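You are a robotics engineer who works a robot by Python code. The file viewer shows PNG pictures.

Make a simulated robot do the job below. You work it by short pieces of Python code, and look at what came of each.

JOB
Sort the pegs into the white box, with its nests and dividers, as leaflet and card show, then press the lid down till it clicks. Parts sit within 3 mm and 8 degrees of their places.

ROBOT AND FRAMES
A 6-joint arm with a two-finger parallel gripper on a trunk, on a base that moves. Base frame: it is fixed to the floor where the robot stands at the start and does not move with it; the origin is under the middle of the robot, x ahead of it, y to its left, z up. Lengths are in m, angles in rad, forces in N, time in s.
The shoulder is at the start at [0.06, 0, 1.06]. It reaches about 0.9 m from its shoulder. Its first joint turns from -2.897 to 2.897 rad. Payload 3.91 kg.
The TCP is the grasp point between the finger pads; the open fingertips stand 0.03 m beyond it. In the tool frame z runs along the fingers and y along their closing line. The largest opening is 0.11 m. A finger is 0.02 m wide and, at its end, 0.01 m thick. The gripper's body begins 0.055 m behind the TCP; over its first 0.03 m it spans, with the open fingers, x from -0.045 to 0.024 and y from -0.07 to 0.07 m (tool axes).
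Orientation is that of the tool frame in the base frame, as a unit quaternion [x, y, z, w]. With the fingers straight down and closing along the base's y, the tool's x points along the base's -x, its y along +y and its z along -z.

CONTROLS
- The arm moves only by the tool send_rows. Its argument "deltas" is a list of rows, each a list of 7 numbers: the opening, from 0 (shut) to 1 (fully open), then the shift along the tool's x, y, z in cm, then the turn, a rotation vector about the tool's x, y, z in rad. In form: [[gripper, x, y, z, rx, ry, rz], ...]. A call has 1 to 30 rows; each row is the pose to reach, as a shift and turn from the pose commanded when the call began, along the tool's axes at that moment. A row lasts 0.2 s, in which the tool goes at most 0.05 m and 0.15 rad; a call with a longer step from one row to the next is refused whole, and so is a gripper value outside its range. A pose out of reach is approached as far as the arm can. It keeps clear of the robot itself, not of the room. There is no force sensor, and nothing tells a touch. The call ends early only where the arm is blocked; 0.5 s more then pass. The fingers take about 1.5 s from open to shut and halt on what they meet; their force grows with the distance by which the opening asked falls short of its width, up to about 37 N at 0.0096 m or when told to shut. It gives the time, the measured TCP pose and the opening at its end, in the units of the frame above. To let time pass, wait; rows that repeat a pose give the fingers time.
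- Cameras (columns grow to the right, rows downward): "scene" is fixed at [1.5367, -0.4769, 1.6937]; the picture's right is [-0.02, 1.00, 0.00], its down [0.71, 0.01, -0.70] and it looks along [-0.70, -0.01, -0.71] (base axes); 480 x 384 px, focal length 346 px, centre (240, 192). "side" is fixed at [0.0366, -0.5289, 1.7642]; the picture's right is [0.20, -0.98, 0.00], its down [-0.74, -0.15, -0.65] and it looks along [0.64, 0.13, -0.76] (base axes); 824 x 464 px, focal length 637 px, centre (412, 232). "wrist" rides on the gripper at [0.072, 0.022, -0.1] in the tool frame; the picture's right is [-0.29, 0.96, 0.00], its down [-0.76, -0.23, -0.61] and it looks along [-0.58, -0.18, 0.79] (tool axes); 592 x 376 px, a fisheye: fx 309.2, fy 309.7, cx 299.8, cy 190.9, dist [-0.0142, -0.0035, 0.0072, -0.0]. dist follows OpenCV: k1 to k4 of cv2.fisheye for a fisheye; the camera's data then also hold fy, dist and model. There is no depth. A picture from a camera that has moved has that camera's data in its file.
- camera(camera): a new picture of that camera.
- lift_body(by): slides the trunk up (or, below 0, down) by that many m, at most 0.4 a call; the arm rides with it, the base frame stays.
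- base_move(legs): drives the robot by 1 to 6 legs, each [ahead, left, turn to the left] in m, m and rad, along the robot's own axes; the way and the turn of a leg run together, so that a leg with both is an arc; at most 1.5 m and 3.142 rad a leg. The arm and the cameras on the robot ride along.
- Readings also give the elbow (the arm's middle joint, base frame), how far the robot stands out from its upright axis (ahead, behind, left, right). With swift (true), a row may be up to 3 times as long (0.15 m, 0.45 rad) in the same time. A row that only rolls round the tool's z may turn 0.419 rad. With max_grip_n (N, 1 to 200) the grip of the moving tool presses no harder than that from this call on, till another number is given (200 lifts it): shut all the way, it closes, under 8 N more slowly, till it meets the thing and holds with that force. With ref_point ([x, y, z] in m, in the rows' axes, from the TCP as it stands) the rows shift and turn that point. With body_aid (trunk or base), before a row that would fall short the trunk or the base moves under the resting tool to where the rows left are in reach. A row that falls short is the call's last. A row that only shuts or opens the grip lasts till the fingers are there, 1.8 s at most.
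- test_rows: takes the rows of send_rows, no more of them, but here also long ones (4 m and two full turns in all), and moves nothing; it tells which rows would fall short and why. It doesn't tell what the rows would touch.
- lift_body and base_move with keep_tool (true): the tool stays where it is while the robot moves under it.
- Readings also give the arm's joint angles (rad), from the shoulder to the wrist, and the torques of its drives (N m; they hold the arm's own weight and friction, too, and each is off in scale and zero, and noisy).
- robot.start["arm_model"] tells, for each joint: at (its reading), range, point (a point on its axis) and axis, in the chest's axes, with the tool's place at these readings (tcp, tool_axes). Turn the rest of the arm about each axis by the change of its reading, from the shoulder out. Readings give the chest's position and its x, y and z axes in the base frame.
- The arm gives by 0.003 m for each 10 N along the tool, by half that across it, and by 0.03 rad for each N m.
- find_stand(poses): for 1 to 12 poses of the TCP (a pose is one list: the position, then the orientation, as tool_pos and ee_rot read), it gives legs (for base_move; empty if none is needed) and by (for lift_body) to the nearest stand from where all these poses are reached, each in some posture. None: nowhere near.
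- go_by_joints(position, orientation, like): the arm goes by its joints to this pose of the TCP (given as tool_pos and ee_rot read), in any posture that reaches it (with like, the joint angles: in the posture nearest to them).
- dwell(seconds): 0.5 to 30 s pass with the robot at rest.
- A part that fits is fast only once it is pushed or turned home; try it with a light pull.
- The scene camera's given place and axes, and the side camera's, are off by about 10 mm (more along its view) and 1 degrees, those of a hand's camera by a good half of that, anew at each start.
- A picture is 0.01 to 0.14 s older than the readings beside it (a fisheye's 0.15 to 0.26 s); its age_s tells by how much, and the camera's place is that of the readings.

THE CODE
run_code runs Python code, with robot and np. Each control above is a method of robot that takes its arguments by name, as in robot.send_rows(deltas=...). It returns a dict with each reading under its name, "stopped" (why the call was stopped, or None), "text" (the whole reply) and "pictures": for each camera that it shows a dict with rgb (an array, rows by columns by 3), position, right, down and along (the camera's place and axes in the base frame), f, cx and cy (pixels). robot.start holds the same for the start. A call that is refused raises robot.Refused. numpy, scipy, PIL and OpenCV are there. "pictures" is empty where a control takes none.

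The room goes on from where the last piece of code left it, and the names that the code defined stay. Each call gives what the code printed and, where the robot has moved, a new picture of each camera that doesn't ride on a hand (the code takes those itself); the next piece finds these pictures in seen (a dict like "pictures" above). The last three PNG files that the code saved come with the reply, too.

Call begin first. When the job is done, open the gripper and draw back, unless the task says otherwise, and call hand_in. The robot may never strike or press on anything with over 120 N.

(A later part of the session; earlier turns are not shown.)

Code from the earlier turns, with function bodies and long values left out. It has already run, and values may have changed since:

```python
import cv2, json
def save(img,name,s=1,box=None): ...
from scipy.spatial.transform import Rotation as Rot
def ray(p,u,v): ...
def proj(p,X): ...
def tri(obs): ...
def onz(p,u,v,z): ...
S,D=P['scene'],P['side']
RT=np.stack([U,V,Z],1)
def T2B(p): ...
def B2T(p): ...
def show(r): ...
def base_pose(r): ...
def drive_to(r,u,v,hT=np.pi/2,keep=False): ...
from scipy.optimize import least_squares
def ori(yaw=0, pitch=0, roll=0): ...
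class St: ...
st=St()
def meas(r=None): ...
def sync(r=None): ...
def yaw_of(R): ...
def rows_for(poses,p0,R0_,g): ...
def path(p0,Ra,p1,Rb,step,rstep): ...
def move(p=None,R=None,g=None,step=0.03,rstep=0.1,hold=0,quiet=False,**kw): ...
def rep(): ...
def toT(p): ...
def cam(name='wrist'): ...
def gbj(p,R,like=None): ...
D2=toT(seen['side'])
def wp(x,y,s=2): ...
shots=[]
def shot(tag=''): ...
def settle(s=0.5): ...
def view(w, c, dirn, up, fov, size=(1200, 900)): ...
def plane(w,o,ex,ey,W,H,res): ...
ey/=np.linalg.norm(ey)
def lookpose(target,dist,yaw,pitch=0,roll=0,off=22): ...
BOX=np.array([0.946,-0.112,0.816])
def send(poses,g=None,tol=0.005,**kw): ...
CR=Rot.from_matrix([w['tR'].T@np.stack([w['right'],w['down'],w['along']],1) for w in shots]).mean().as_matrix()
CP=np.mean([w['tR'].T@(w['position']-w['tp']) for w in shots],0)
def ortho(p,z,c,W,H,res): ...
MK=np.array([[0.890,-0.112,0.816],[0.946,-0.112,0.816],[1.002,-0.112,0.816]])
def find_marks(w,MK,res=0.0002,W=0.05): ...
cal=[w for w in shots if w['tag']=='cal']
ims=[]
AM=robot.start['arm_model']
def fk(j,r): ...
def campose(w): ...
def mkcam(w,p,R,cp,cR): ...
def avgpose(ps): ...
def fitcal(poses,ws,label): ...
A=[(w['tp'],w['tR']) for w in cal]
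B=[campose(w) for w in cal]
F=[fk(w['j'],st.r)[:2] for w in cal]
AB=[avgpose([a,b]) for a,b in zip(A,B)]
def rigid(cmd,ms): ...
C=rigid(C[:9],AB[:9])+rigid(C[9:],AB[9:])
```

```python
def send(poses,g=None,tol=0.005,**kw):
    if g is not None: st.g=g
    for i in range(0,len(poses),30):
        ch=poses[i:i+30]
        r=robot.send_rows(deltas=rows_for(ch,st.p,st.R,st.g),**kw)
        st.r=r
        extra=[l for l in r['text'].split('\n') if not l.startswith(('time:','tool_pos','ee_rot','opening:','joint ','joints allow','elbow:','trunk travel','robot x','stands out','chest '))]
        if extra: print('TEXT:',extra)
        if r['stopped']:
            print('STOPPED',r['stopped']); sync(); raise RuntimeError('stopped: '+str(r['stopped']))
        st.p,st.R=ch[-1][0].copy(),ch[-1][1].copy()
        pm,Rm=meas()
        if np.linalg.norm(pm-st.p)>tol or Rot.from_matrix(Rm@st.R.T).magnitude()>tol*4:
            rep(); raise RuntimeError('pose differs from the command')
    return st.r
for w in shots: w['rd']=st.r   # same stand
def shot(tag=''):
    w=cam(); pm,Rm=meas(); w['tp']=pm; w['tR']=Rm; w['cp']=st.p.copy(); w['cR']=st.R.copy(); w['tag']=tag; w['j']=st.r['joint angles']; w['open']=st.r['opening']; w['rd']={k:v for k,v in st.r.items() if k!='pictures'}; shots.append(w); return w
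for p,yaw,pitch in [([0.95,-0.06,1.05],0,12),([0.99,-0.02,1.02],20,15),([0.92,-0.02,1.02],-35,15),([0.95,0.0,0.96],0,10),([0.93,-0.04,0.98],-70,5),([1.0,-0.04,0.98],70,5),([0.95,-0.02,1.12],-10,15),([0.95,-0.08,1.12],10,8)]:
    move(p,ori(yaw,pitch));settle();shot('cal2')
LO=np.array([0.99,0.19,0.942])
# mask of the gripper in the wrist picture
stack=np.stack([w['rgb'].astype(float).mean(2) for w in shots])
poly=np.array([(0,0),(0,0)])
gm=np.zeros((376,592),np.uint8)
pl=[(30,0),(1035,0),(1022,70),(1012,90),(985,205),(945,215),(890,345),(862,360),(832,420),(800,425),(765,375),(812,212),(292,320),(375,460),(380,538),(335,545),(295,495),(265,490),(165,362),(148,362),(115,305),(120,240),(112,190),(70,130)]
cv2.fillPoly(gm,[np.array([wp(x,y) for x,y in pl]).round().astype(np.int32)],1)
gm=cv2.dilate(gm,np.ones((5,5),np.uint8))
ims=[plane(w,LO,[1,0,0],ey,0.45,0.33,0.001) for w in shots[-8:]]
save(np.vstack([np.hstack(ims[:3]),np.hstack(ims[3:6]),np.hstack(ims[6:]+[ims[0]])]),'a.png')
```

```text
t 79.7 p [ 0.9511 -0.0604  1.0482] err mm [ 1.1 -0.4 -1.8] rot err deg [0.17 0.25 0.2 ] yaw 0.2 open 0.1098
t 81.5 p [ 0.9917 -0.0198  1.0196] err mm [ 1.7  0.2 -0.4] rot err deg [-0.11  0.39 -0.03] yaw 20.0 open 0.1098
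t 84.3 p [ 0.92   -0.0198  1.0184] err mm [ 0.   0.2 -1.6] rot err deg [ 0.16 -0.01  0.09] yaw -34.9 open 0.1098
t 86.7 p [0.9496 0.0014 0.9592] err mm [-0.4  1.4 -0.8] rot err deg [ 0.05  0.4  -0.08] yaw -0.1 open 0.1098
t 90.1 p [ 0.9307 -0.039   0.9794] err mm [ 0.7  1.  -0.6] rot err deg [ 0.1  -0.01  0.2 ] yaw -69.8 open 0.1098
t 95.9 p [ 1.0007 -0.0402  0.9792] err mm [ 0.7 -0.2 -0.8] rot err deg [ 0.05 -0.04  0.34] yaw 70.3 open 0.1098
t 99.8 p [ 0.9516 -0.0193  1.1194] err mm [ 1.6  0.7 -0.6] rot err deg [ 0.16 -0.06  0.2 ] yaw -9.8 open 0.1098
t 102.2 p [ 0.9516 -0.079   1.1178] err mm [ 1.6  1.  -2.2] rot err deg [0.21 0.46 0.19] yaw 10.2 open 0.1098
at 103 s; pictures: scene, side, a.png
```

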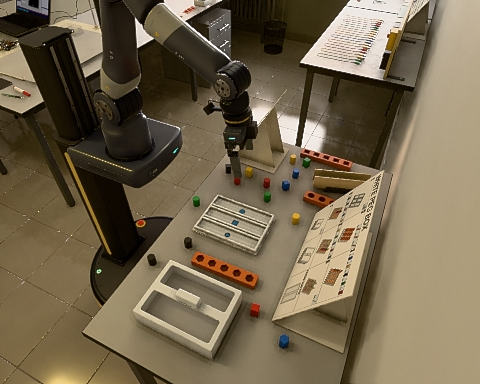

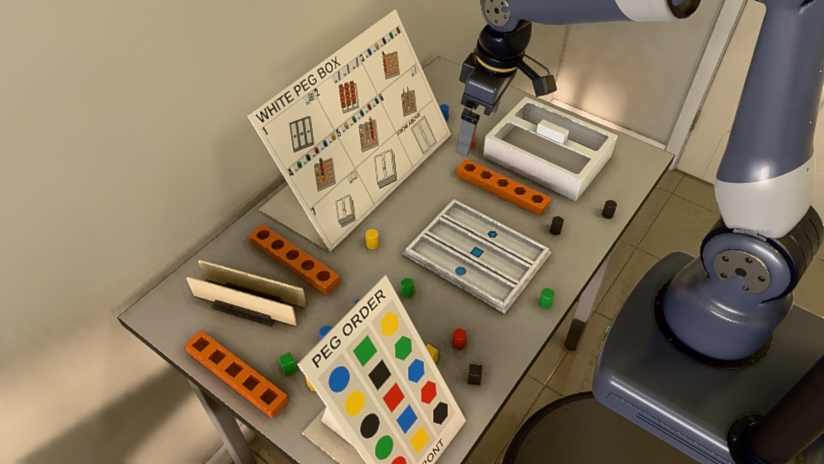

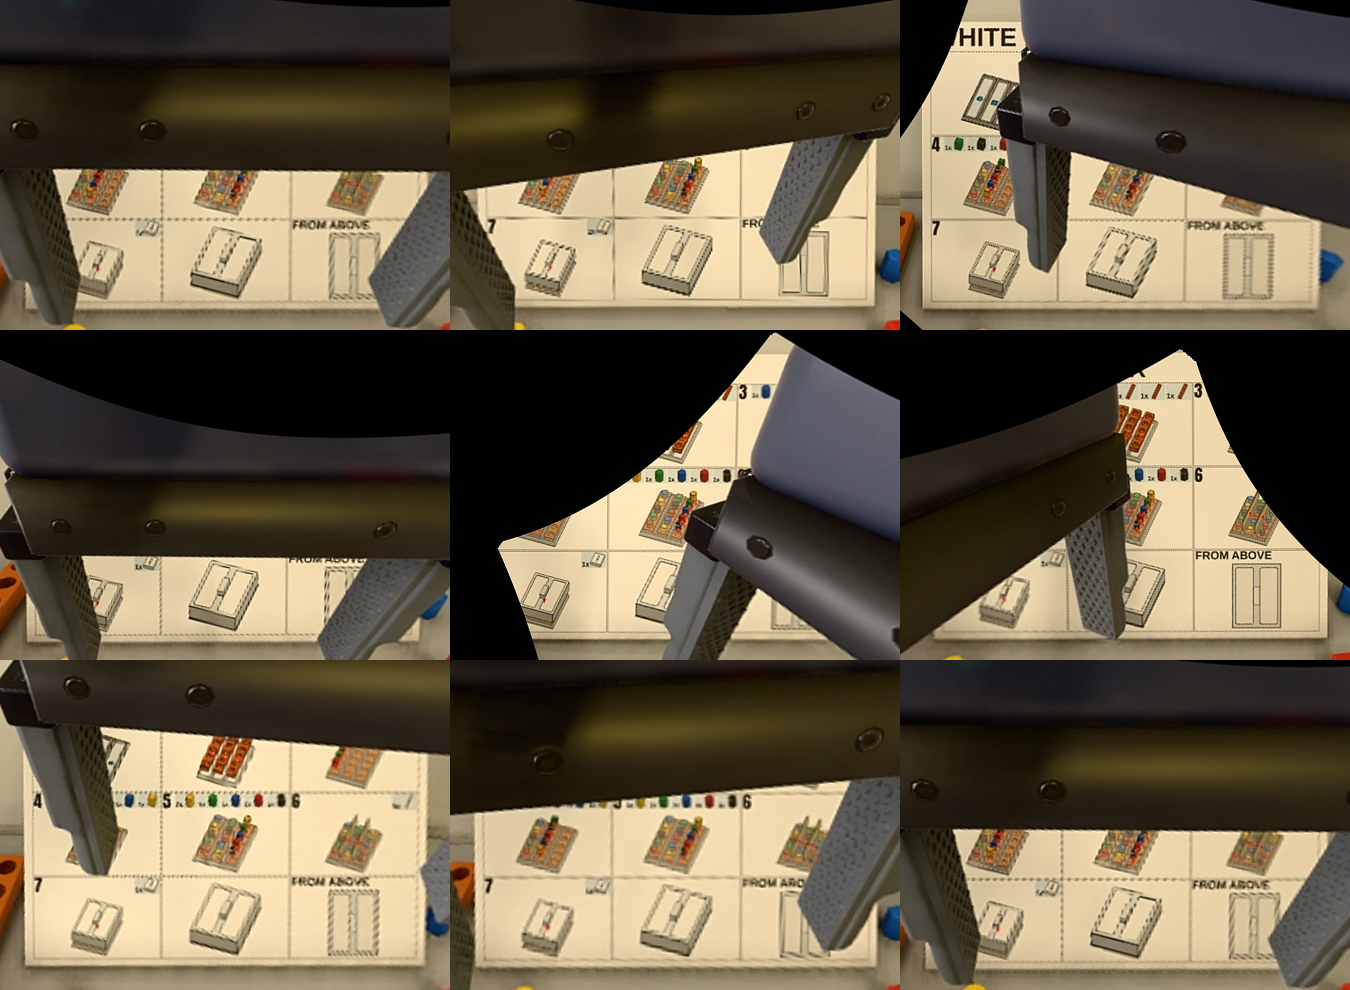

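```python
res_=0.0005
def leafrect(w):
    im=plane(w,LO,[1,0,0],ey,0.45,0.33,res_).astype(np.float32)
    q=dict(w);q['rgb']=(1-gm).astype(np.float32);ok=plane(q,LO,[1,0,0],ey,0.45,0.33,res_)>0.99
    return cv2.GaussianBlur(im.mean(2),(0,0),1.5),ok
def leafX(x,y,shape): return LO+(x-(shape[1]-1)/2)*res_*np.array([1,0,0])-(y-(shape[0]-1)/2)*res_*ey
LR=[leafrect(w) for w in shots]
# patch centres (mm in the 450x330 picture) and the reference shot for each
cands=[((97,268),-2),((222,262),-2),((353,236),-2),((353,278),-2),((95,190),-1),((226,188),-2),((353,185),-2),((228,100),-2),((147,228),-2),((42,228),-2),((205,142),-2),((260,143),-2),((290,145),-2),((165,143),-2),((310,222),-2),((290,295),-2),((163,295),-2)]
tracks=[];h=36
for (x,y),ri in cands:
    x*=2;y*=2;ref,ok=LR[ri]
    if not ok[y-h:y+h+1,x-h:x+h+1].all(): print('skip',x,y);continue
    T=ref[y-h:y+h+1,x-h:x+h+1];obs={}
    for i,(im,ok2) in enumerate(LR):
        m=24
        sub=im[max(y-h-m,0):y+h+m+1,max(x-h-m,0):x+h+m+1]
        cc=cv2.matchTemplate(sub,T,cv2.TM_CCOEFF_NORMED);_,mx,_,(a,b)=cv2.minMaxLoc(cc)
        if mx<0.85 or a in(0,cc.shape[1]-1) or b in (0,cc.shape[0]-1): continue
        da=0.5*(cc[b,a-1]-cc[b,a+1])/(cc[b,a-1]-2*cc[b,a]+cc[b,a+1]);db=0.5*(cc[b-1,a]-cc[b+1,a])/(cc[b-1,a]-2*cc[b,a]+cc[b+1,a])
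        xx=max(x-h-m,0)+a+da+h;yy=max(y-h-m,0)+b+db+h
        if not ok2[int(yy)-h:int(yy)+h,int(xx)-h:int(xx)+h].all(): continue
        obs[i]=proj(shots[i],leafX(xx,yy,im.shape))
    if len(obs)>=3: tracks.append((leafX(x,y,ref.shape),obs))
print([len(o) for X,o in tracks])
MK2=MK+np.array([-0.0035,0.007,-0.0075])
for w in shots:
    if w['tag']!='cal': w['marks']=find_marks(w,MK2)[0]
for k in range(3): tracks.append((MK2[k],{i:w['marks'][k] for i,w in enumerate(shots) if k in w['marks']}))
N=len(shots)
RD=[avgpose([(w['tp'],w['tR']),campose(w)]) for w in shots];FKs=[fk(w['j'],w['rd'])[:2] for w in shots]
print('fk - readings: mean',np.mean([f[0]-a[0] for f,a in zip(FKs,RD)],0)*1000,'sd',np.std([f[0]-a[0] for f,a in zip(FKs,RD)],0)*1000)
dd=[np.degrees(Rot.from_matrix(f[1]@a[1].T).as_rotvec()) for f,a in zip(FKs,RD)];print(np.mean(dd,0),np.std(dd,0))
obs_i=np.array([i for t,(X,o) in enumerate(tracks) for i in o]);obs_t=np.array([t for t,(X,o) in enumerate(tracks) for i in o]);obs_uv=np.array([o[i] for X,o in tracks for i in o])
FOFF=np.mean([f[0]-a[0] for f,a in zip(FKs,RD)],0)
PP=np.array([0.6*(f[0]-FOFF)+0.4*a[0] for f,a in zip(FKs,RD)]);PR=Rot.from_matrix([Rot.from_matrix([f[1],a[1]]).mean(weights=[0.6,0.4]).as_matrix() for f,a in zip(FKs,RD)])
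W0=shots[0]
def projc(Xc,f=W0['f'],fy=W0['fy'],cx=W0['cx'],cy=W0['cy']):
    r=np.hypot(Xc[...,0],Xc[...,1]);th=np.arctan2(r,Xc[...,2]);k=W0['dist'];t2=th*th
    s=th*(1+k[0]*t2+k[1]*t2**2+k[2]*t2**3+k[3]*t2**4)/r
    return np.stack([cx+f*Xc[...,0]*s,cy+fy*Xc[...,1]*s],-1)
def res(x,intr=False):
    cp=CP+x[:3]*1e-3;cR=Rot.from_rotvec(x[3:6]*1e-3).as_matrix()@CR
    dp=x[10:10+6*N].reshape(N,6)*1e-3;X=np.array([t[0] for t in tracks])+x[10+6*N:].reshape(-1,3)*1e-3
    R=(Rot.from_rotvec(dp[:,3:])*PR).as_matrix();p=PP+dp[:,:3]
    Xt=np.einsum('nij,ni->nj',R[obs_i],X[obs_t]-p[obs_i]);Xc=(Xt-cp)@cR
    e=(projc(Xc,W0['f']+x[6],W0['fy']+x[7],W0['cx']+x[8],W0['cy']+x[9])-obs_uv).ravel()/0.2
    return np.r_[e,(dp[:,:3]/0.0003).ravel(),(dp[:,3:]/0.001).ravel(),x[6:10]/(1.5 if intr else 0.01)]
for intr in (False,True):
    s=least_squares(res,np.zeros(10+6*N+3*len(tracks)),loss='soft_l1',f_scale=1.5,args=(intr,))
    cov=np.linalg.inv(s.jac.T@s.jac)
    print('x',s.x[:10],'\nsd',np.sqrt(np.diag(cov))[:10],'px rms',np.sqrt(np.mean(s.fun[:2*len(obs_i)]**2))*0.2,'pose sd',s.x[10:10+6*N].reshape(N,6).std(0))
    print(np.array([t[0] for t in tracks])[-3:]+s.x[-9:].reshape(3,3)*1e-3)
    if not intr: s0=s
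```

```text
skip 456 200
[8, 10, 7, 9, 5, 4, 9, 3, 3, 3, 4, 7, 13, 11]
fk - readings: mean [-0.3398  0.5408 -0.7379] sd [0.4791 0.4818 0.4522]
[-0.0057 -0.034  -0.0185] [0.0735 0.0529 0.0755]
x [ 3.1135  1.5991 -2.6871 -0.5651 -3.5898 -8.0788  0.0012 -0.0011  0.0001  0.0002] 
sd [0.2356 0.1865 0.3932 0.547  0.6945 0.901  0.01   0.01   0.01   0.01  ] px rms 0.0655755313483105 pose sd [0.1927 0.3164 0.1779 0.536  0.281  0.4264]
[[ 0.8865 -0.1048  0.8089]
 [ 0.9425 -0.105   0.8089]
 [ 0.9985 -0.1052  0.809 ]]
x [ 2.9722  1.6134 -2.9879 -2.235  -4.9788 -9.6073  0.2289 -0.2762  0.8139  0.4616] 
sd [0.3595 0.2253 0.6193 1.9034 2.0654 1.584  0.4438 0.5058 0.7206 0.7256] px rms 0.058675061076779916 pose sd [0.1917 0.3148 0.1725 0.5157 0.2854 0.442 ]
[[ 0.8865 -0.1048  0.8089]
 [ 0.9425 -0.105   0.8089]
 [ 0.9986 -0.1052  0.809 ]]
at 103 s; pictures: none, as the robot has not moved
```

```python
cp_=CP+s0.x[:3]*1e-3;cR_=Rot.from_rotvec(s0.x[3:6]*1e-3).as_matrix()@CR
for w in shots[-8:]: print(w['rd']['chest position'],w['rd']['chest axes'][0],w['rd']['chest axes'][2],w['rd']['trunk travel left (down, up)'])
dpp=s0.x[10:10+6*N].reshape(N,6)*1e-3
for i,w in enumerate(shots):
    w['ep']=PP[i]+dpp[i,:3];w['eR']=(Rot.from_rotvec(dpp[i,3:])*PR[i]).as_matrix();w['q']=mkcam(w,w['ep'],w['eR'],cp_,cR_)
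def toolcam(w): return mkcam(w,np.zeros(3),np.eye(3),cp_,cR_)
def overlay(q,segs,box=None,s=4,flip=True,col=(0,255,255),gain=1):
    im=np.clip(q['rgb'].astype(float)*gain,0,255).astype(np.uint8)
    H,W=im.shape[:2]
    x0,y0,x1,y1=box if box is not None else (0,0,W,H)
    x0=max(int(x0),0);y0=max(int(y0),0);x1=min(int(x1),W);y1=min(int(y1),H)
    im=cv2.resize(im[y0:y1,x0:x1],None,fx=s,fy=s,interpolation=cv2.INTER_CUBIC)
    for sg in segs:
        sg=np.array(sg,float)
        pts=np.vstack([np.linspace(sg[i],sg[i+1],8) for i in range(len(sg)-1)])
        uv=(proj(q,pts)-[x0,y0]+0.5)*s-0.5
        cv2.polylines(im,[(uv*16).round().astype(np.int32)],False,col,1,cv2.LINE_AA,4)
    return im[::-1,::-1].copy() if flip and q.get('model') else im
def fingers(op):
    o=[]
    for sg in (1,-1):
        y=sg*op/2
        o.append([[-0.01,y,-0.03],[-0.01,y,0.03],[0.01,y,0.03],[0.01,y,-0.03]])
        o.append([[0.01,y,0.03],[0.01,y+sg*0.01,0.03],[0.01,y+sg*0.01,0.0]])
    return o
save(overlay(toolcam(shots[1]),fingers(0.11),(90,90,540,300),3.5,gain=1.5),'a.png')
```

```text
[0.5961, -0.9029, 1.1436] [0.4195, 0.9078, -0.0007] [0.0, 0.0008, 1.0] [-0.585, 0.005]
[0.5964, -0.9028, 1.1436] [0.4195, 0.9078, -0.0008] [0.0001, 0.0008, 1.0] [-0.585, 0.005]
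[0.5961, -0.9026, 1.1436] [0.4194, 0.9078, -0.0008] [-0.0001, 0.001, 1.0] [-0.585, 0.005]
[0.5963, -0.9026, 1.1436] [0.4195, 0.9078, -0.001] [0.0001, 0.001, 1.0] [-0.585, 0.005]
[0.5962, -0.9026, 1.1436] [0.4195, 0.9078, -0.0009] [0.0, 0.001, 1.0] [-0.585, 0.005]
[0.5964, -0.9027, 1.1436] [0.4195, 0.9078, -0.0009] [0.0002, 0.0009, 1.0] [-0.585, 0.005]
[0.5961, -0.9028, 1.1436] [0.4194, 0.9078, -0.0007] [-0.0001, 0.0008, 1.0] [-0.585, 0.005]
[0.5961, -0.903, 1.1436] [0.4195, 0.9078, -0.0006] [-0.0001, 0.0007, 1.0] [-0.585, 0.005]
at 103 s; pictures: a.png
```

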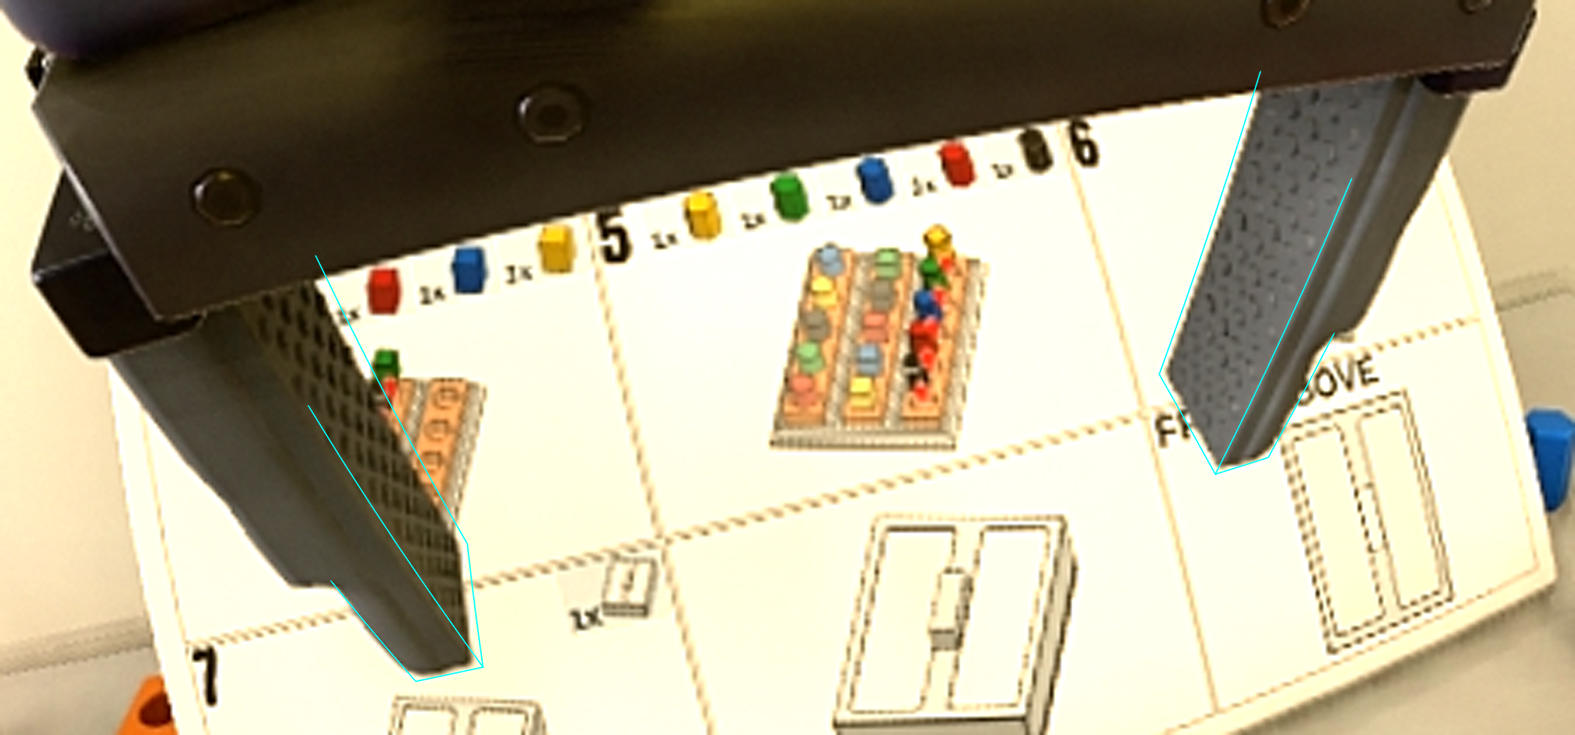

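```python
def grid_ortho(q,z,c,W,H,res,gstep=0.01,gain=1.0,ang=0):
    ex=np.array([np.cos(ang),np.sin(ang),0]);eyy=np.array([-np.sin(ang),np.cos(ang),0])
    im=np.clip(plane(q,[c[0],c[1],z],ex,eyy,W,H,res).astype(float)*gain,0,255).astype(np.uint8)
    h,w_=im.shape[:2]
    for k in range(-int(W/2/gstep),int(W/2/gstep)+1):
        x=int(round((w_-1)/2+k*gstep/res));cv2.line(im,(x,0),(x,10),(0,255,255),1)
        if k%2==0: cv2.putText(im,'%d'%round(k*gstep*1000),(x-12,24),0,0.4,(0,255,255),1)
    for k in range(-int(H/2/gstep),int(H/2/gstep)+1):
        y=int(round((h-1)/2-k*gstep/res));cv2.line(im,(0,y),(10,y),(0,255,255),1)
        if k%2==0: cv2.putText(im,'%d'%round(k*gstep*1000),(12,y+4),0,0.4,(0,255,255),1)
    return im
BC=np.array([0.9425,-0.105,0.8089])
for i,w in enumerate(shots): print(i,w['q']['position'],round(yaw_of(w['eR'])))
save(np.hstack([grid_ortho(shots[i]['q'],0.82,BC,0.2,0.25,0.00025) for i in (2,20)]),'a.png')
save(np.hstack([grid_ortho(shots[i]['q'],0.82,BC,0.2,0.25,0.00025) for i in (6,18)]),'b.png')
```

```text
0 [ 0.96   -0.034   1.1204] 0
1 [ 0.9292 -0.0637  1.0208] 0
2 [ 0.9091 -0.2253  1.0947] 0
3 [ 0.9185 -0.196   1.0215] 0
4 [ 0.9899 -0.1965  1.0397] 45
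5 [ 1.0387 -0.1401  1.0403] 90
6 [ 0.9849 -0.1472  1.1152] 90
7 [ 1.0425 -0.0712  1.0581] 130
8 [ 1.0681 -0.2182  1.0239] 60
9 [ 0.9759 -0.2116  0.9908] 30
10 [ 0.9217 -0.1548  1.0133] 0
11 [ 0.915  -0.2764  1.003 ] 0
12 [ 0.9153 -0.133   1.0696] 0
13 [ 0.8555 -0.2     1.0357] 1
14 [ 0.977  -0.1999  1.0529] -1
15 [ 0.8426 -0.2376  1.1294] -20
16 [ 0.858  -0.1424  0.9977] -45
17 [ 0.8563 -0.0616  1.0083] -90
18 [ 0.8948 -0.0456  1.1018] -90
19 [ 0.8966 -0.006   1.0276] -130
20 [0.9534 0.0082 1.0264] -165
21 [ 0.7933 -0.1374  1.0435] -60
22 [ 0.9234 -0.1825  0.9861] 0
23 [ 0.9281 -0.1549  1.134 ] 0
24 [ 1.0026 -0.1204  1.0999] 20
25 [ 0.8449 -0.0881  1.0985] -35
26 [ 0.9273 -0.0909  1.0471] 0
27 [ 0.8437 -0.0469  1.0749] -70
28 [ 1.0717 -0.0903  1.075 ] 70
29 [ 0.9112 -0.1133  1.1992] -10
30 [ 0.9443 -0.1705  1.2102] 10
at 103 s; pictures: a.png, b.png
```

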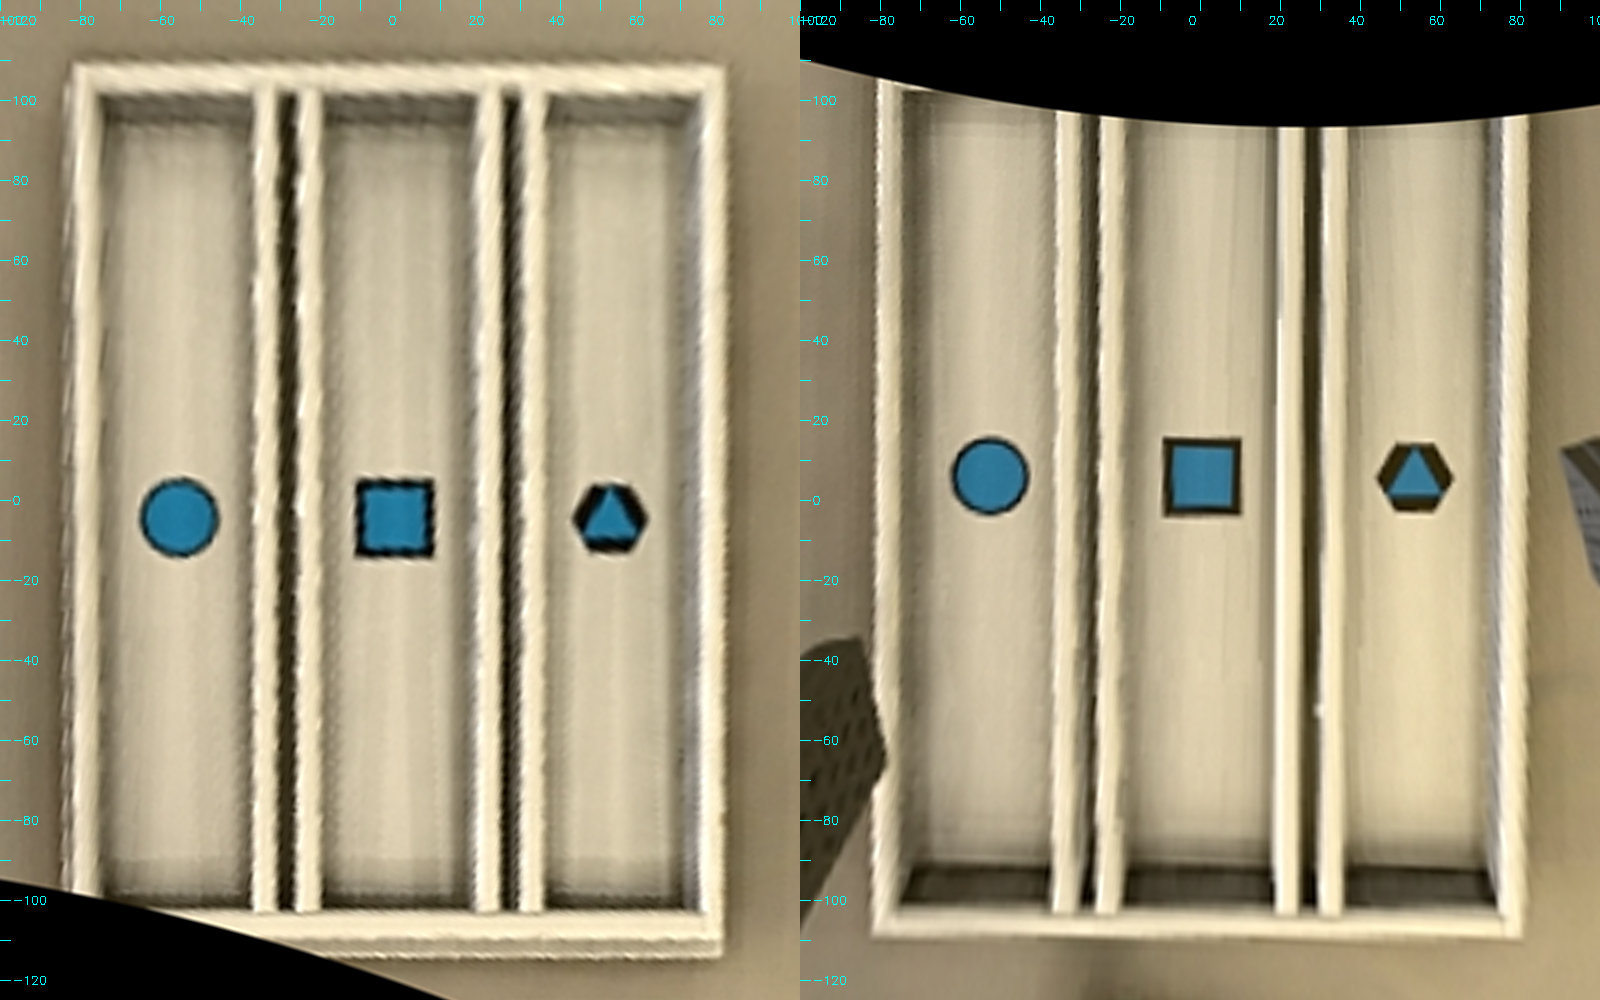

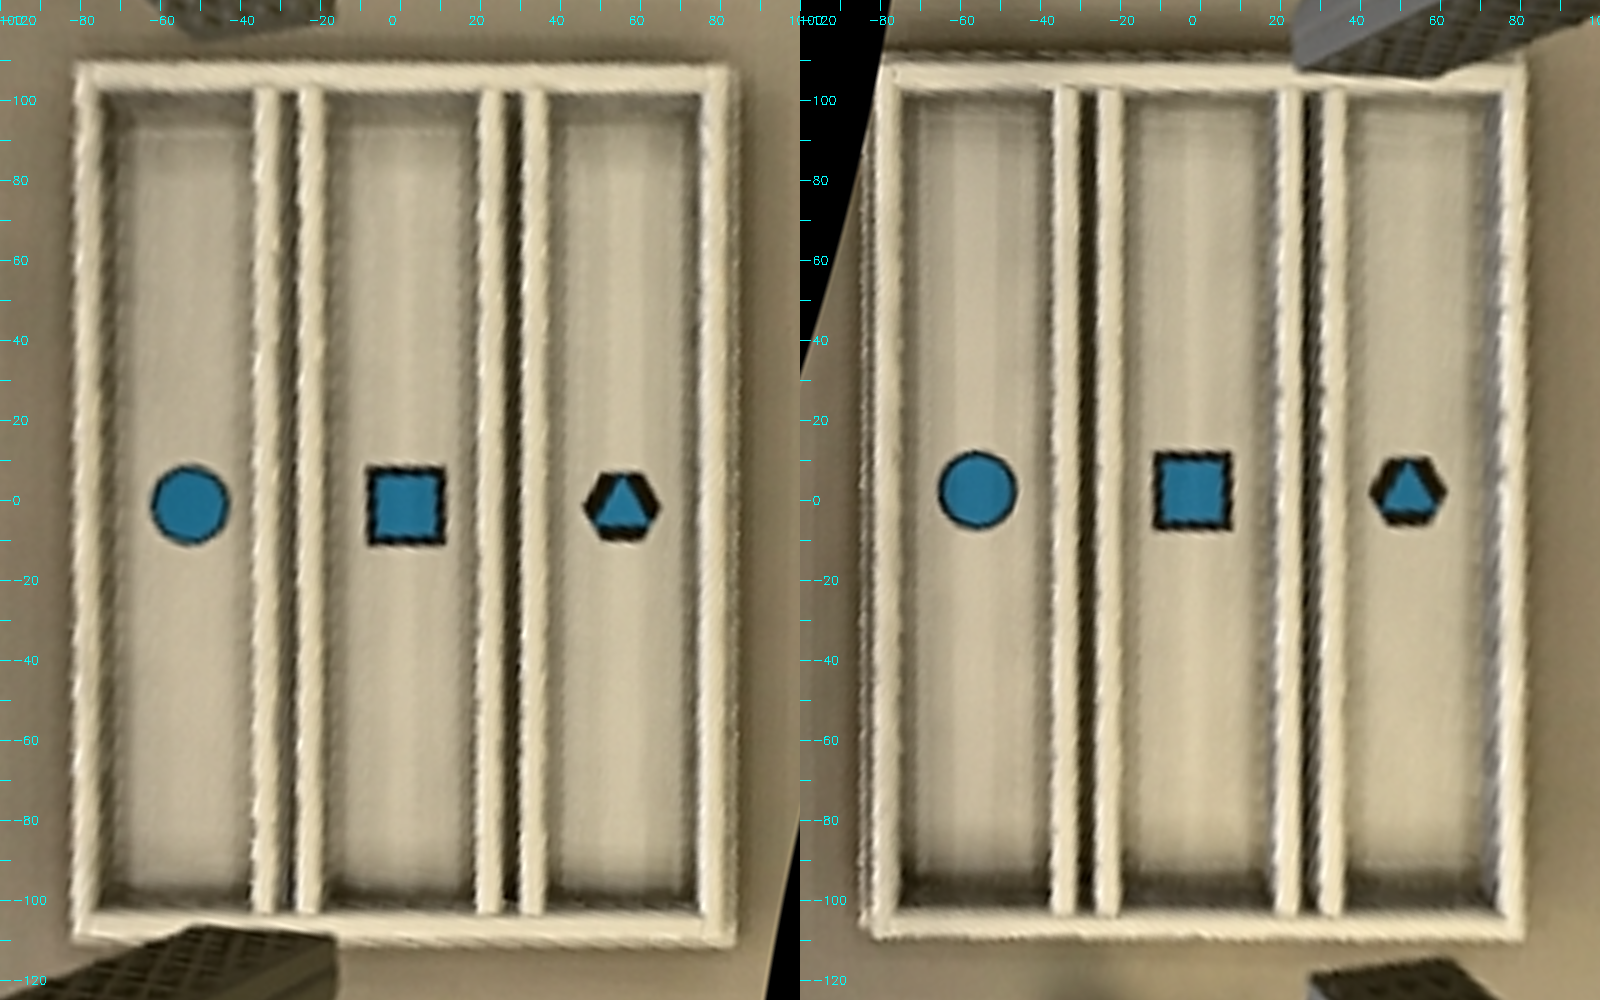

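```python
def est(w):
    a=avgpose([(w['tp'],w['tR']),campose(w)]);f=fk(w['j'],w['rd'])
    return 0.6*(f[0]-FOFF)+0.4*a[0],Rot.from_matrix([f[1],a[1]]).mean(weights=[0.6,0.4]).as_matrix()
def look(tag='',wait=0.5):
    if wait: settle(wait)
    w=shot(tag);w['ep'],w['eR']=est(w);w['q']=mkcam(w,w['ep'],w['eR'],cp_,cR_);w['q']['open']=w['open'];w['q']['ep']=w['ep'];w['q']['eR']=w['eR'];return w['q']
def ik(p,R,j0,r=None):
    r=r or st.r;idx=[0,1,3,4,5,6]
    def f(x):
        j=np.zeros(7);j[idx]=x;a,b,_=fk(j,r);return np.r_[a-p,0.3*Rot.from_matrix(b@R.T).as_rotvec()]
    s=least_squares(f,np.array(j0)[idx],method='lm',max_nfev=200);j=np.zeros(7);j[idx]=s.x
    return j,np.linalg.norm(s.fun)
def quad(a,b,c,d,n=0.006):
    a,b,c,d=map(np.array,(a,b,c,d));s=np.linspace(0,1,int(np.linalg.norm(b-a)/n)+2)[:,None,None];t=np.linspace(0,1,int(np.linalg.norm(d-a)/n)+2)[None,:,None]
    return ((1-t)*((1-s)*a+s*b)+t*((1-s)*d+s*c)).reshape(-1,3)
OBS={'card':quad([0.483,-0.275,0.80],[0.662,-0.275,0.80],[0.662,-0.12,1.065],[0.483,-0.12,1.065]),
     'leaflet':quad([0.785,0.108,0.80],[1.203,0.108,0.80],[1.203,0.27,1.07],[0.785,0.27,1.07]),
     'wall':quad([0.3,0.33,0.8],[1.5,0.33,0.8],[1.5,0.33,1.5],[0.3,0.33,1.5],0.02)}
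def handboxes(op):
    return {'fingers':[(-0.01,0.01),(-op/2-0.016,op/2+0.016),(-0.055,0.03)],'body':[(-0.045,0.024),(-0.07,0.07),(-0.13,-0.055)],'cam':[(0.03,0.11),(-0.005,0.055),(-0.17,-0.085)]}
def segd(P,a,b):
    t=np.clip((P-a)@(b-a)/((b-a)@(b-a)),0,1);return np.linalg.norm(P-a-t[:,None]*(b-a),axis=1).min()
def clear(p,R,op=0.11,j0=None,r=None):
    r=r or st.r
    j,e=ik(np.array(p),R,j0 if j0 is not None else st.r['joint angles'],r);_,_,pts=fk(j,r);out=[]
    for n,P in OBS.items():
        L=(P-p)@R
        for k,b in handboxes(op).items():
            b=np.array(b);out.append((np.linalg.norm(np.maximum(np.maximum(b[:,0]-L,L-b[:,1]),0),axis=1).min(),n,k))
        out.append((segd(P,p-R[:,2]*0.12,pts[5])-0.05,n,'wrist'))
        out.append((segd(P,pts[4],pts[5])-0.055,n,'forearm'));out.append((segd(P,pts[3],pts[4])-0.06,n,'elbow'));out.append((segd(P,pts[1],pts[3])-0.07,n,'upper'))
    return min(out),j,e
def checkpath(way,op=0.11,r=None,j0=None,start=None,verbose=True):
    p0,Ra=start or (st.p,st.R);j=np.array(j0 if j0 is not None else st.r['joint angles']);worst=(9,);m5=9;me=0;m3=9
    for p1,Rb in way:
        p1=np.array(p1,float)
        for p,R in path(p0,Ra,p1,Rb,0.02,0.2):
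            c,j,e=clear(p,R,op,j,r);worst=min(worst,c);m5=min(m5,abs(j[5]));me=max(me,e);m3=min(m3,j[3])
        p0,Ra=p1,Rb
    if verbose: print('clearance %.3f'%worst[0],worst[1:],'min|j5| %.2f'%m5,'min j3 %.2f'%m3,'ik err %.4f'%me,'end j',np.round(j,2))
    return worst[0],m5,me
def go(way,op=None,minc=0.015,**kw):
    op=st.r['opening'] if op is None else op
    c,m5,e=checkpath(way,op)
    if c<minc or m5<0.12 or e>1e-4: raise RuntimeError('path not safe')
    for p,R in way: move(p,R,quiet=True,**kw)
    rep()
SV={}
for n,p,R in [('r1',[1.12,-0.10,0.98],ori(0)),('r2',[1.26,-0.12,1.02],ori(0)),('r3',[1.14,-0.06,0.92],ori(-80)),('r4',[1.20,0.03,1.0],ori(-30,10))]:
    go([(p,R)]);SV[n]=look(n)
def tile(qs,s=1.3,n=2):
    ims=[cv2.resize(q['rgb'][::-1,::-1],None,fx=s,fy=s,interpolation=cv2.INTER_CUBIC) for q in qs]
    while len(ims)%n: ims.append(ims[0]*0)
    return np.vstack([np.hstack(ims[i:i+n]) for i in range(0,len(ims),n)])
save(tile([SV[k] for k in ('r1','r2','r3','r4')]),'a.png')
save(np.hstack([grid_ortho(SV[k],0.825,[1.115,-0.07],0.1,0.25,0.00025) for k in ('r1','r2','r3')]),'b.png')
```

```text
clearance 0.234 ('card', 'fingers') min|j5| 0.84 min j3 1.56 ik err 0.0000 end j [ 0.46  0.74  0.    1.56  0.    0.84 -0.46]
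t 104.8 p [ 1.1199 -0.0995  0.9775] err mm [-0.1  0.5 -2.5] rot err deg [0.09 0.35 0.25] yaw 0.2 open 0.1098
clearance 0.252 ('leaflet', 'fingers') min|j5| 0.86 min j3 1.29 ik err 0.0000 end j [ 0.72  0.8   0.    1.29  0.    1.05 -0.72]
t 107.5 p [ 1.2587 -0.1187  1.0192] err mm [-1.3  1.3 -0.8] rot err deg [0.25 0.39 0.25] yaw 0.2 open 0.1098
clearance 0.129 ('leaflet', 'fingers') min|j5| 0.80 min j3 1.32 ik err 0.0000 end j [0.45 0.95 0.   1.39 0.   0.8  0.94]
t 111.9 p [ 1.1396 -0.0589  0.9178] err mm [-0.4  1.1 -2.2] rot err deg [-0.07 -0.14  0.2 ] yaw -79.8 open 0.1098
clearance 0.114 ('leaflet', 'fingers') min|j5| 0.83 min j3 1.06 ik err 0.0000 end j [ 0.48  0.97  0.    1.06 -0.01  0.94  0.05]
t 114.7 p [1.2014 0.0311 0.9975] err mm [ 1.4  1.1 -2.5] rot err deg [-0.43  0.4   0.18] yaw -29.8 open 0.1098
at 115 s; pictures: scene, side, a.png, b.png
```

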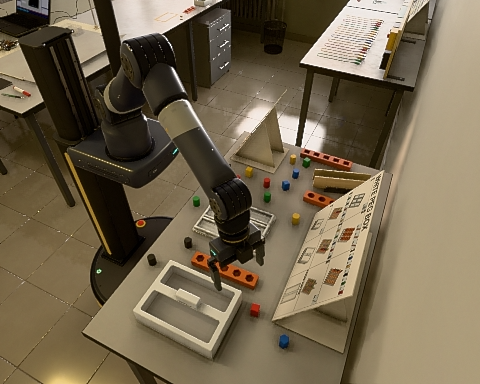

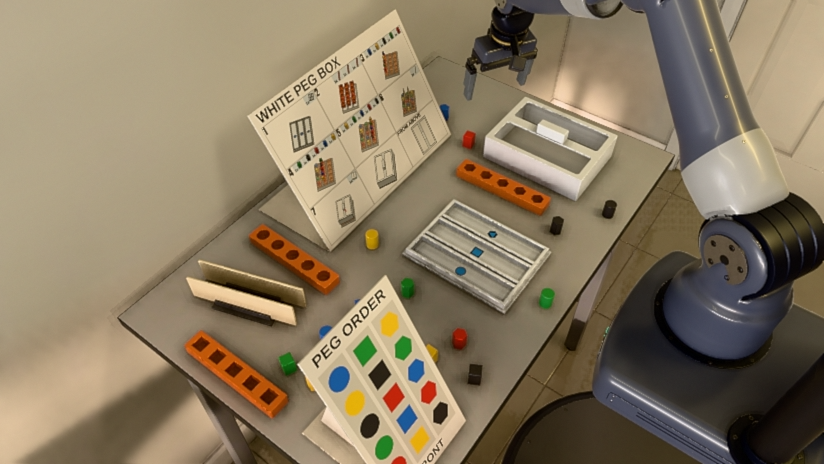

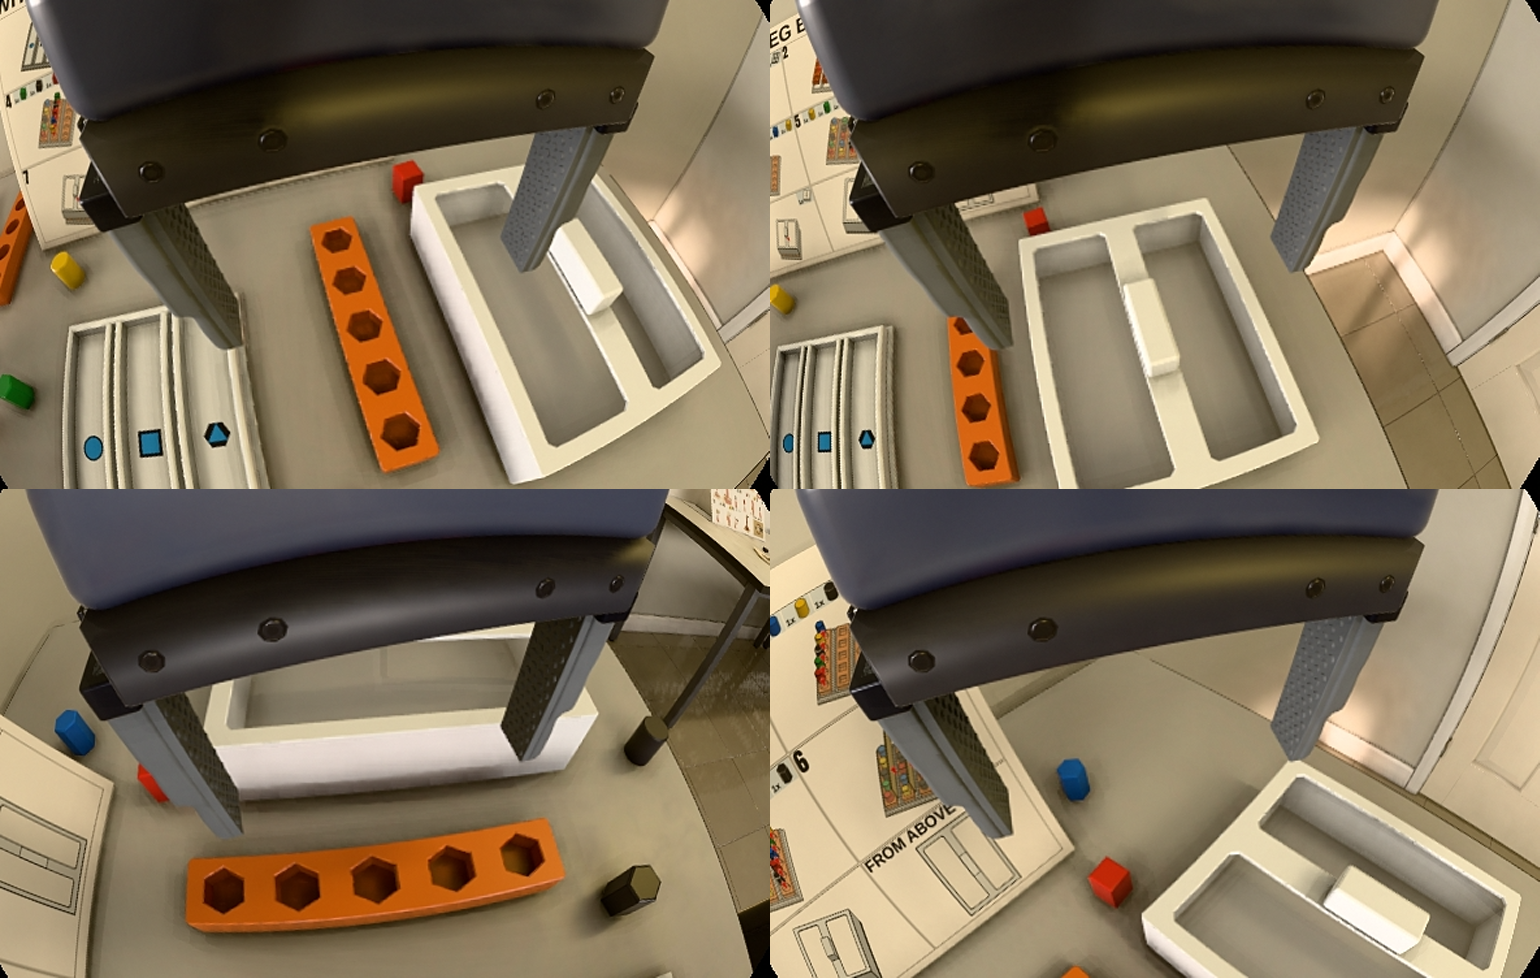

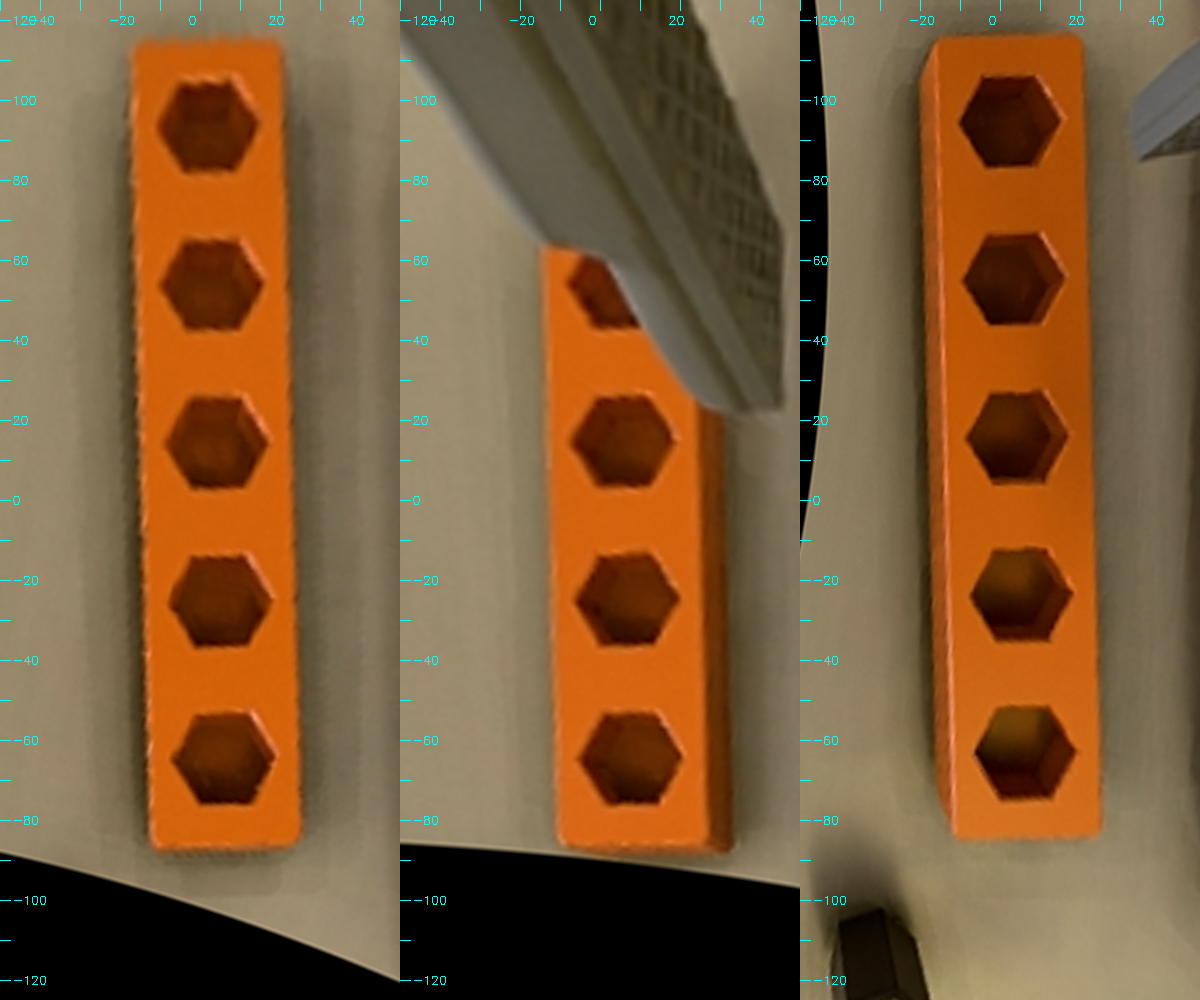

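```python
from scipy.ndimage import map_coordinates
bodym=np.zeros((376,592),np.uint8)
pl=[(30,0),(1035,0),(1022,70),(1012,90),(985,205),(945,215),(812,218),(292,324),(165,362),(148,362),(115,305),(120,240),(112,190),(70,130)]
cv2.fillPoly(bodym,[np.array([wp(x,y) for x,y in pl]).round().astype(np.int32)],1)
TC=toolcam(shots[0])
def hullmask(q,pts,m):
    uv=proj(q,np.array(pts));cv2.fillConvexPoly(m,cv2.convexHull((uv*16).round().astype(np.int32)),1,cv2.LINE_8,4)
def boxpts(b): return [[x,y,z] for x in b[0] for y in b[1] for z in np.linspace(b[2][0],b[2][1],5)]
def gmask(op,fing=True):
    m=bodym.copy()
    if fing:
      for sg in (1,-1):
        hullmask(TC,boxpts([(-0.01,0.01),(sg*op/2,sg*(op/2+0.011)),(-0.005,0.03)]),m)
        hullmask(TC,boxpts([(-0.01,0.01),(sg*op/2,sg*(op/2+0.017)),(-0.06,0.002)]),m)
    return cv2.dilate(m,np.ones((3,3),np.uint8))
def R2(a): return np.array([[np.cos(a),-np.sin(a)],[np.sin(a),np.cos(a)]])
def section(shape,d):
    if shape=='round': a=np.arange(24)*np.pi/12;r=d/2/np.cos(np.pi/48)
    elif shape=='square': a=np.pi/4+np.arange(4)*np.pi/2;r=d/2*np.sqrt(2)
    else: a=np.pi/6+np.arange(6)*np.pi/3;r=d/2/np.cos(np.pi/6)   # a flat faces +x at yaw 0
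    return r*np.stack([np.cos(a),np.sin(a)],1)
def rect(a,b): return np.array([[a,b],[-a,b],[-a,-b],[a,-b]])/2
def xf(poly,u,v,yaw,z):
    p=poly@R2(np.radians(yaw)).T+[u,v];return np.c_[p,np.full(len(p),z)]
def loop(P): return [(P[i],P[(i+1)%len(P)]) for i in range(len(P))]
def prism_edges(top,bot,c,inner=True):
    n=len(top);cen=(top.mean(0)+bot.mean(0))/2;vis=[]
    for i in range(n):
        a,b=top[i],top[(i+1)%n];nr=np.cross(b-a,bot[i]-a);nr*=np.sign(nr@(a-cen));vis.append(nr@(c-a)>0)
    E=[]
    for i in range(n):
        k=(i+1)%n
        if vis[i]:
            E.append((bot[i],bot[k]))
            if inner: E.append((top[i],top[k]))
        else: E.append((top[i],top[k]))
        if vis[i]!=vis[i-1]: E.append((top[i],bot[i]))
    return E
def edgefit(qs,model,x0,ranges=(5,3,2,1.5,1.5),scale=None,prior=None,ds=0.0012,thr=4,extra_mask=None,trim=0.12,chroma=1.0,verbose=True,fing=True):
    x=np.array(x0,float);scale=np.array(scale if scale is not None else np.full(len(x),1e-3))
    imgs=[]
    for q in qs:
        f=cv2.GaussianBlur(q['rgb'].astype(np.float32),(0,0),0.5);y=f.mean(2,keepdims=True)
        m=gmask(q.get('open',0.11),fing) if q.get('model') else np.zeros(f.shape[:2],np.uint8)
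        if extra_mask is not None: m=m|extra_mask(q)
        imgs.append((y+(f-y)*chroma,m))
    for L in ranges:
        data=[];xr=x.copy()
        for q,(f,m) in zip(qs,imgs):
            E=np.array(model(x,q,xr));ei=[];tt=[]
            for k,(a,b) in enumerate(E):
                l=np.linalg.norm(b-a);n=max(1,min(int(l/ds),40));tr=min(trim,0.003/max(l,1e-6));t=tr+(1-2*tr)*(np.arange(n)+0.5)/n;ei+=[k]*n;tt+=list(t)
            ei=np.array(ei);tt=np.array(tt)[:,None];P=E[ei,0]*(1-tt)+E[ei,1]*tt
            uv=proj(q,P);tg=proj(q,P+(E[ei,1]-E[ei,0])*0.01)-uv;tg/=np.linalg.norm(tg,axis=1,keepdims=True)+1e-12;nr=np.stack([-tg[:,1],tg[:,0]],1)
            s=np.arange(-L-1,L+1.01,0.25);S_=uv[:,None]+s[None,:,None]*nr[:,None]
            ok=(S_[...,0]>1).all(1)&(S_[...,0]<f.shape[1]-2).all(1)&(S_[...,1]>1).all(1)&(S_[...,1]<f.shape[0]-2).all(1)
            ok&=map_coordinates(m,[S_[...,1],S_[...,0]],order=0,mode='nearest').max(1)==0
            pr=cv2.remap(f,S_[...,0].astype(np.float32),S_[...,1].astype(np.float32),cv2.INTER_CUBIC)
            g=np.linalg.norm(pr[:,4:]-pr[:,:-4],axis=2);sg=s[2:-2]
            k=np.argmax(g*np.exp(-0.5*(sg/(1.5*L))**2),1);ar=np.arange(len(k))
            for _ in range(3):
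                kk=np.clip(k,1,len(sg)-2);k=np.where(g[ar,kk+1]>g[ar,kk],kk+1,np.where(g[ar,kk-1]>g[ar,kk],kk-1,kk))
            ok&=(k>0)&(k<len(sg)-1);k=np.clip(k,1,len(sg)-2);ok&=g[ar,k]>thr
            den=g[ar,k-1]-2*g[ar,k]+g[ar,k+1];off=sg[k]+0.25*np.clip(0.5*(g[ar,k-1]-g[ar,k+1])/np.where(den<-1e-6,den,-1e9),-1,1)
            wt=np.sqrt(np.clip(g[ar,k]/30,0.1,1))
            data.append((ei[ok],tt[ok],(uv+off[:,None]*nr)[ok],nr[ok],wt[ok]))
        def rs(z):
            xx=x+z*scale;o=[]
            for q,(ei,tt,tgt,nr,wt) in zip(qs,data):
                if len(ei)==0: continue
                E=np.array(model(xx,q,xr));P=E[ei,0]*(1-tt)+E[ei,1]*tt;o.append(((proj(q,P)-tgt)*nr).sum(1)*wt)
            o.append((xx-np.array(x0))/np.array(prior)*0.5 if prior is not None else z*1e-3)
            return np.concatenate(o)
        so=least_squares(rs,np.zeros(len(x)),loss='cauchy' if L<3 else 'soft_l1',f_scale=0.4 if L<3 else 0.8,diff_step=None,max_nfev=25);x=x+so.x*scale
    e=so.fun[:-len(x)];edgefit.q=(len(e),float(np.median(np.abs(e))) if len(e) else 9,float(np.mean(np.abs(e)<0.7)) if len(e) else 0)
    if verbose: print('fit',np.round(x,4),'n %d med %.2f inl %.2f'%edgefit.q)
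    return x
def crop_overlay(q,E,pad=14,size=420,gain=1.0):
    uv=proj(q,np.array(E).reshape(-1,3));lo=uv.min(0)-pad;hi=uv.max(0)+pad;c=(lo+hi)/2;h=max(hi-lo)/2
    b=np.r_[c-h,c+h];s=max(1,int(round(size/(2*h))))
    im=overlay(q,E,b,s,gain=gain);o=np.zeros((max(im.shape[:2]),)*2+(3,),np.uint8);o[:im.shape[0],:im.shape[1]]=im
    return cv2.resize(o,(size,size),interpolation=cv2.INTER_AREA)
def nest_holes(shape,u,v,yaw,z,d,pitch):
    E=[]
    for k in range(-2,3):
        E+=loop(xf(section(shape,d)@R2(np.pi/2).T+[0,k*pitch],u,v,yaw,z))
    return E
def m_nest_full(shape):
    def m(x,q,xr):
        u,v,yaw,z,d,pitch,W,L,zb=x
        E=nest_holes(shape,u,v,yaw,z,d,pitch)
        return E+prism_edges(xf(rect(W,L),u,v,yaw,z),xf(rect(W,L),u,v,yaw,zb),q['position']+(0),inner=False)
    return m
qs=[SV['r1'],SV['r2'],SV['r3'],shots[3]['q'],shots[26]['q']]
x=edgefit(qs,m_nest_full('hex'),[1.1195,-0.055,1.3,0.823,0.023,0.04,0.037,0.202,0.802],scale=[1e-3,1e-3,0.5]+[1e-3]*6)
save(np.hstack([crop_overlay(q,m_nest_full('hex')(x,q,x),size=800) for q in (SV['r1'],SV['r3'])]),'a.png')
def m_peg_full(shape):
    def m(x,q,xr):
        u,v,yaw,d,zt,zb=x;s=section(shape,d)
        Er=prism_edges(xf(s,xr[0],xr[1],xr[2],zt),xf(s,xr[0],xr[1],xr[2],zb),q['position'])
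        A=R2(np.radians(yaw-xr[2]));Er=np.array(Er);Er[...,:2]=(Er[...,:2]-xr[:2])@A.T+[u,v]
        return Er
    return m
print(tri([(shots[3]['q'],*wp(1020,585)),(SV['r3'],591-647/1.3,375-(882-489)/1.3)]))
print(tri([(shots[3]['q'],*wp(68,540)),(toT(S),266.5,180)]))
print(tri([(shots[5]['q'],*wp(210,532)),(D2,547,292)]))
```

```text
fit [ 1.1199 -0.0543  1.3571  0.8227  0.0228  0.0399  0.0376  0.2028  0.8016] n 1842 med 0.30 inl 0.83
(array([ 1.0846, -0.1987,  0.8349]), [0.0009, 0.0009])
(array([ 0.7483, -0.0928,  0.8497]), [0.002, 0.002])
(array([ 0.9261, -0.2661,  0.837 ]), [0.0037, 0.0037])
at 115 s; pictures: a.png
```

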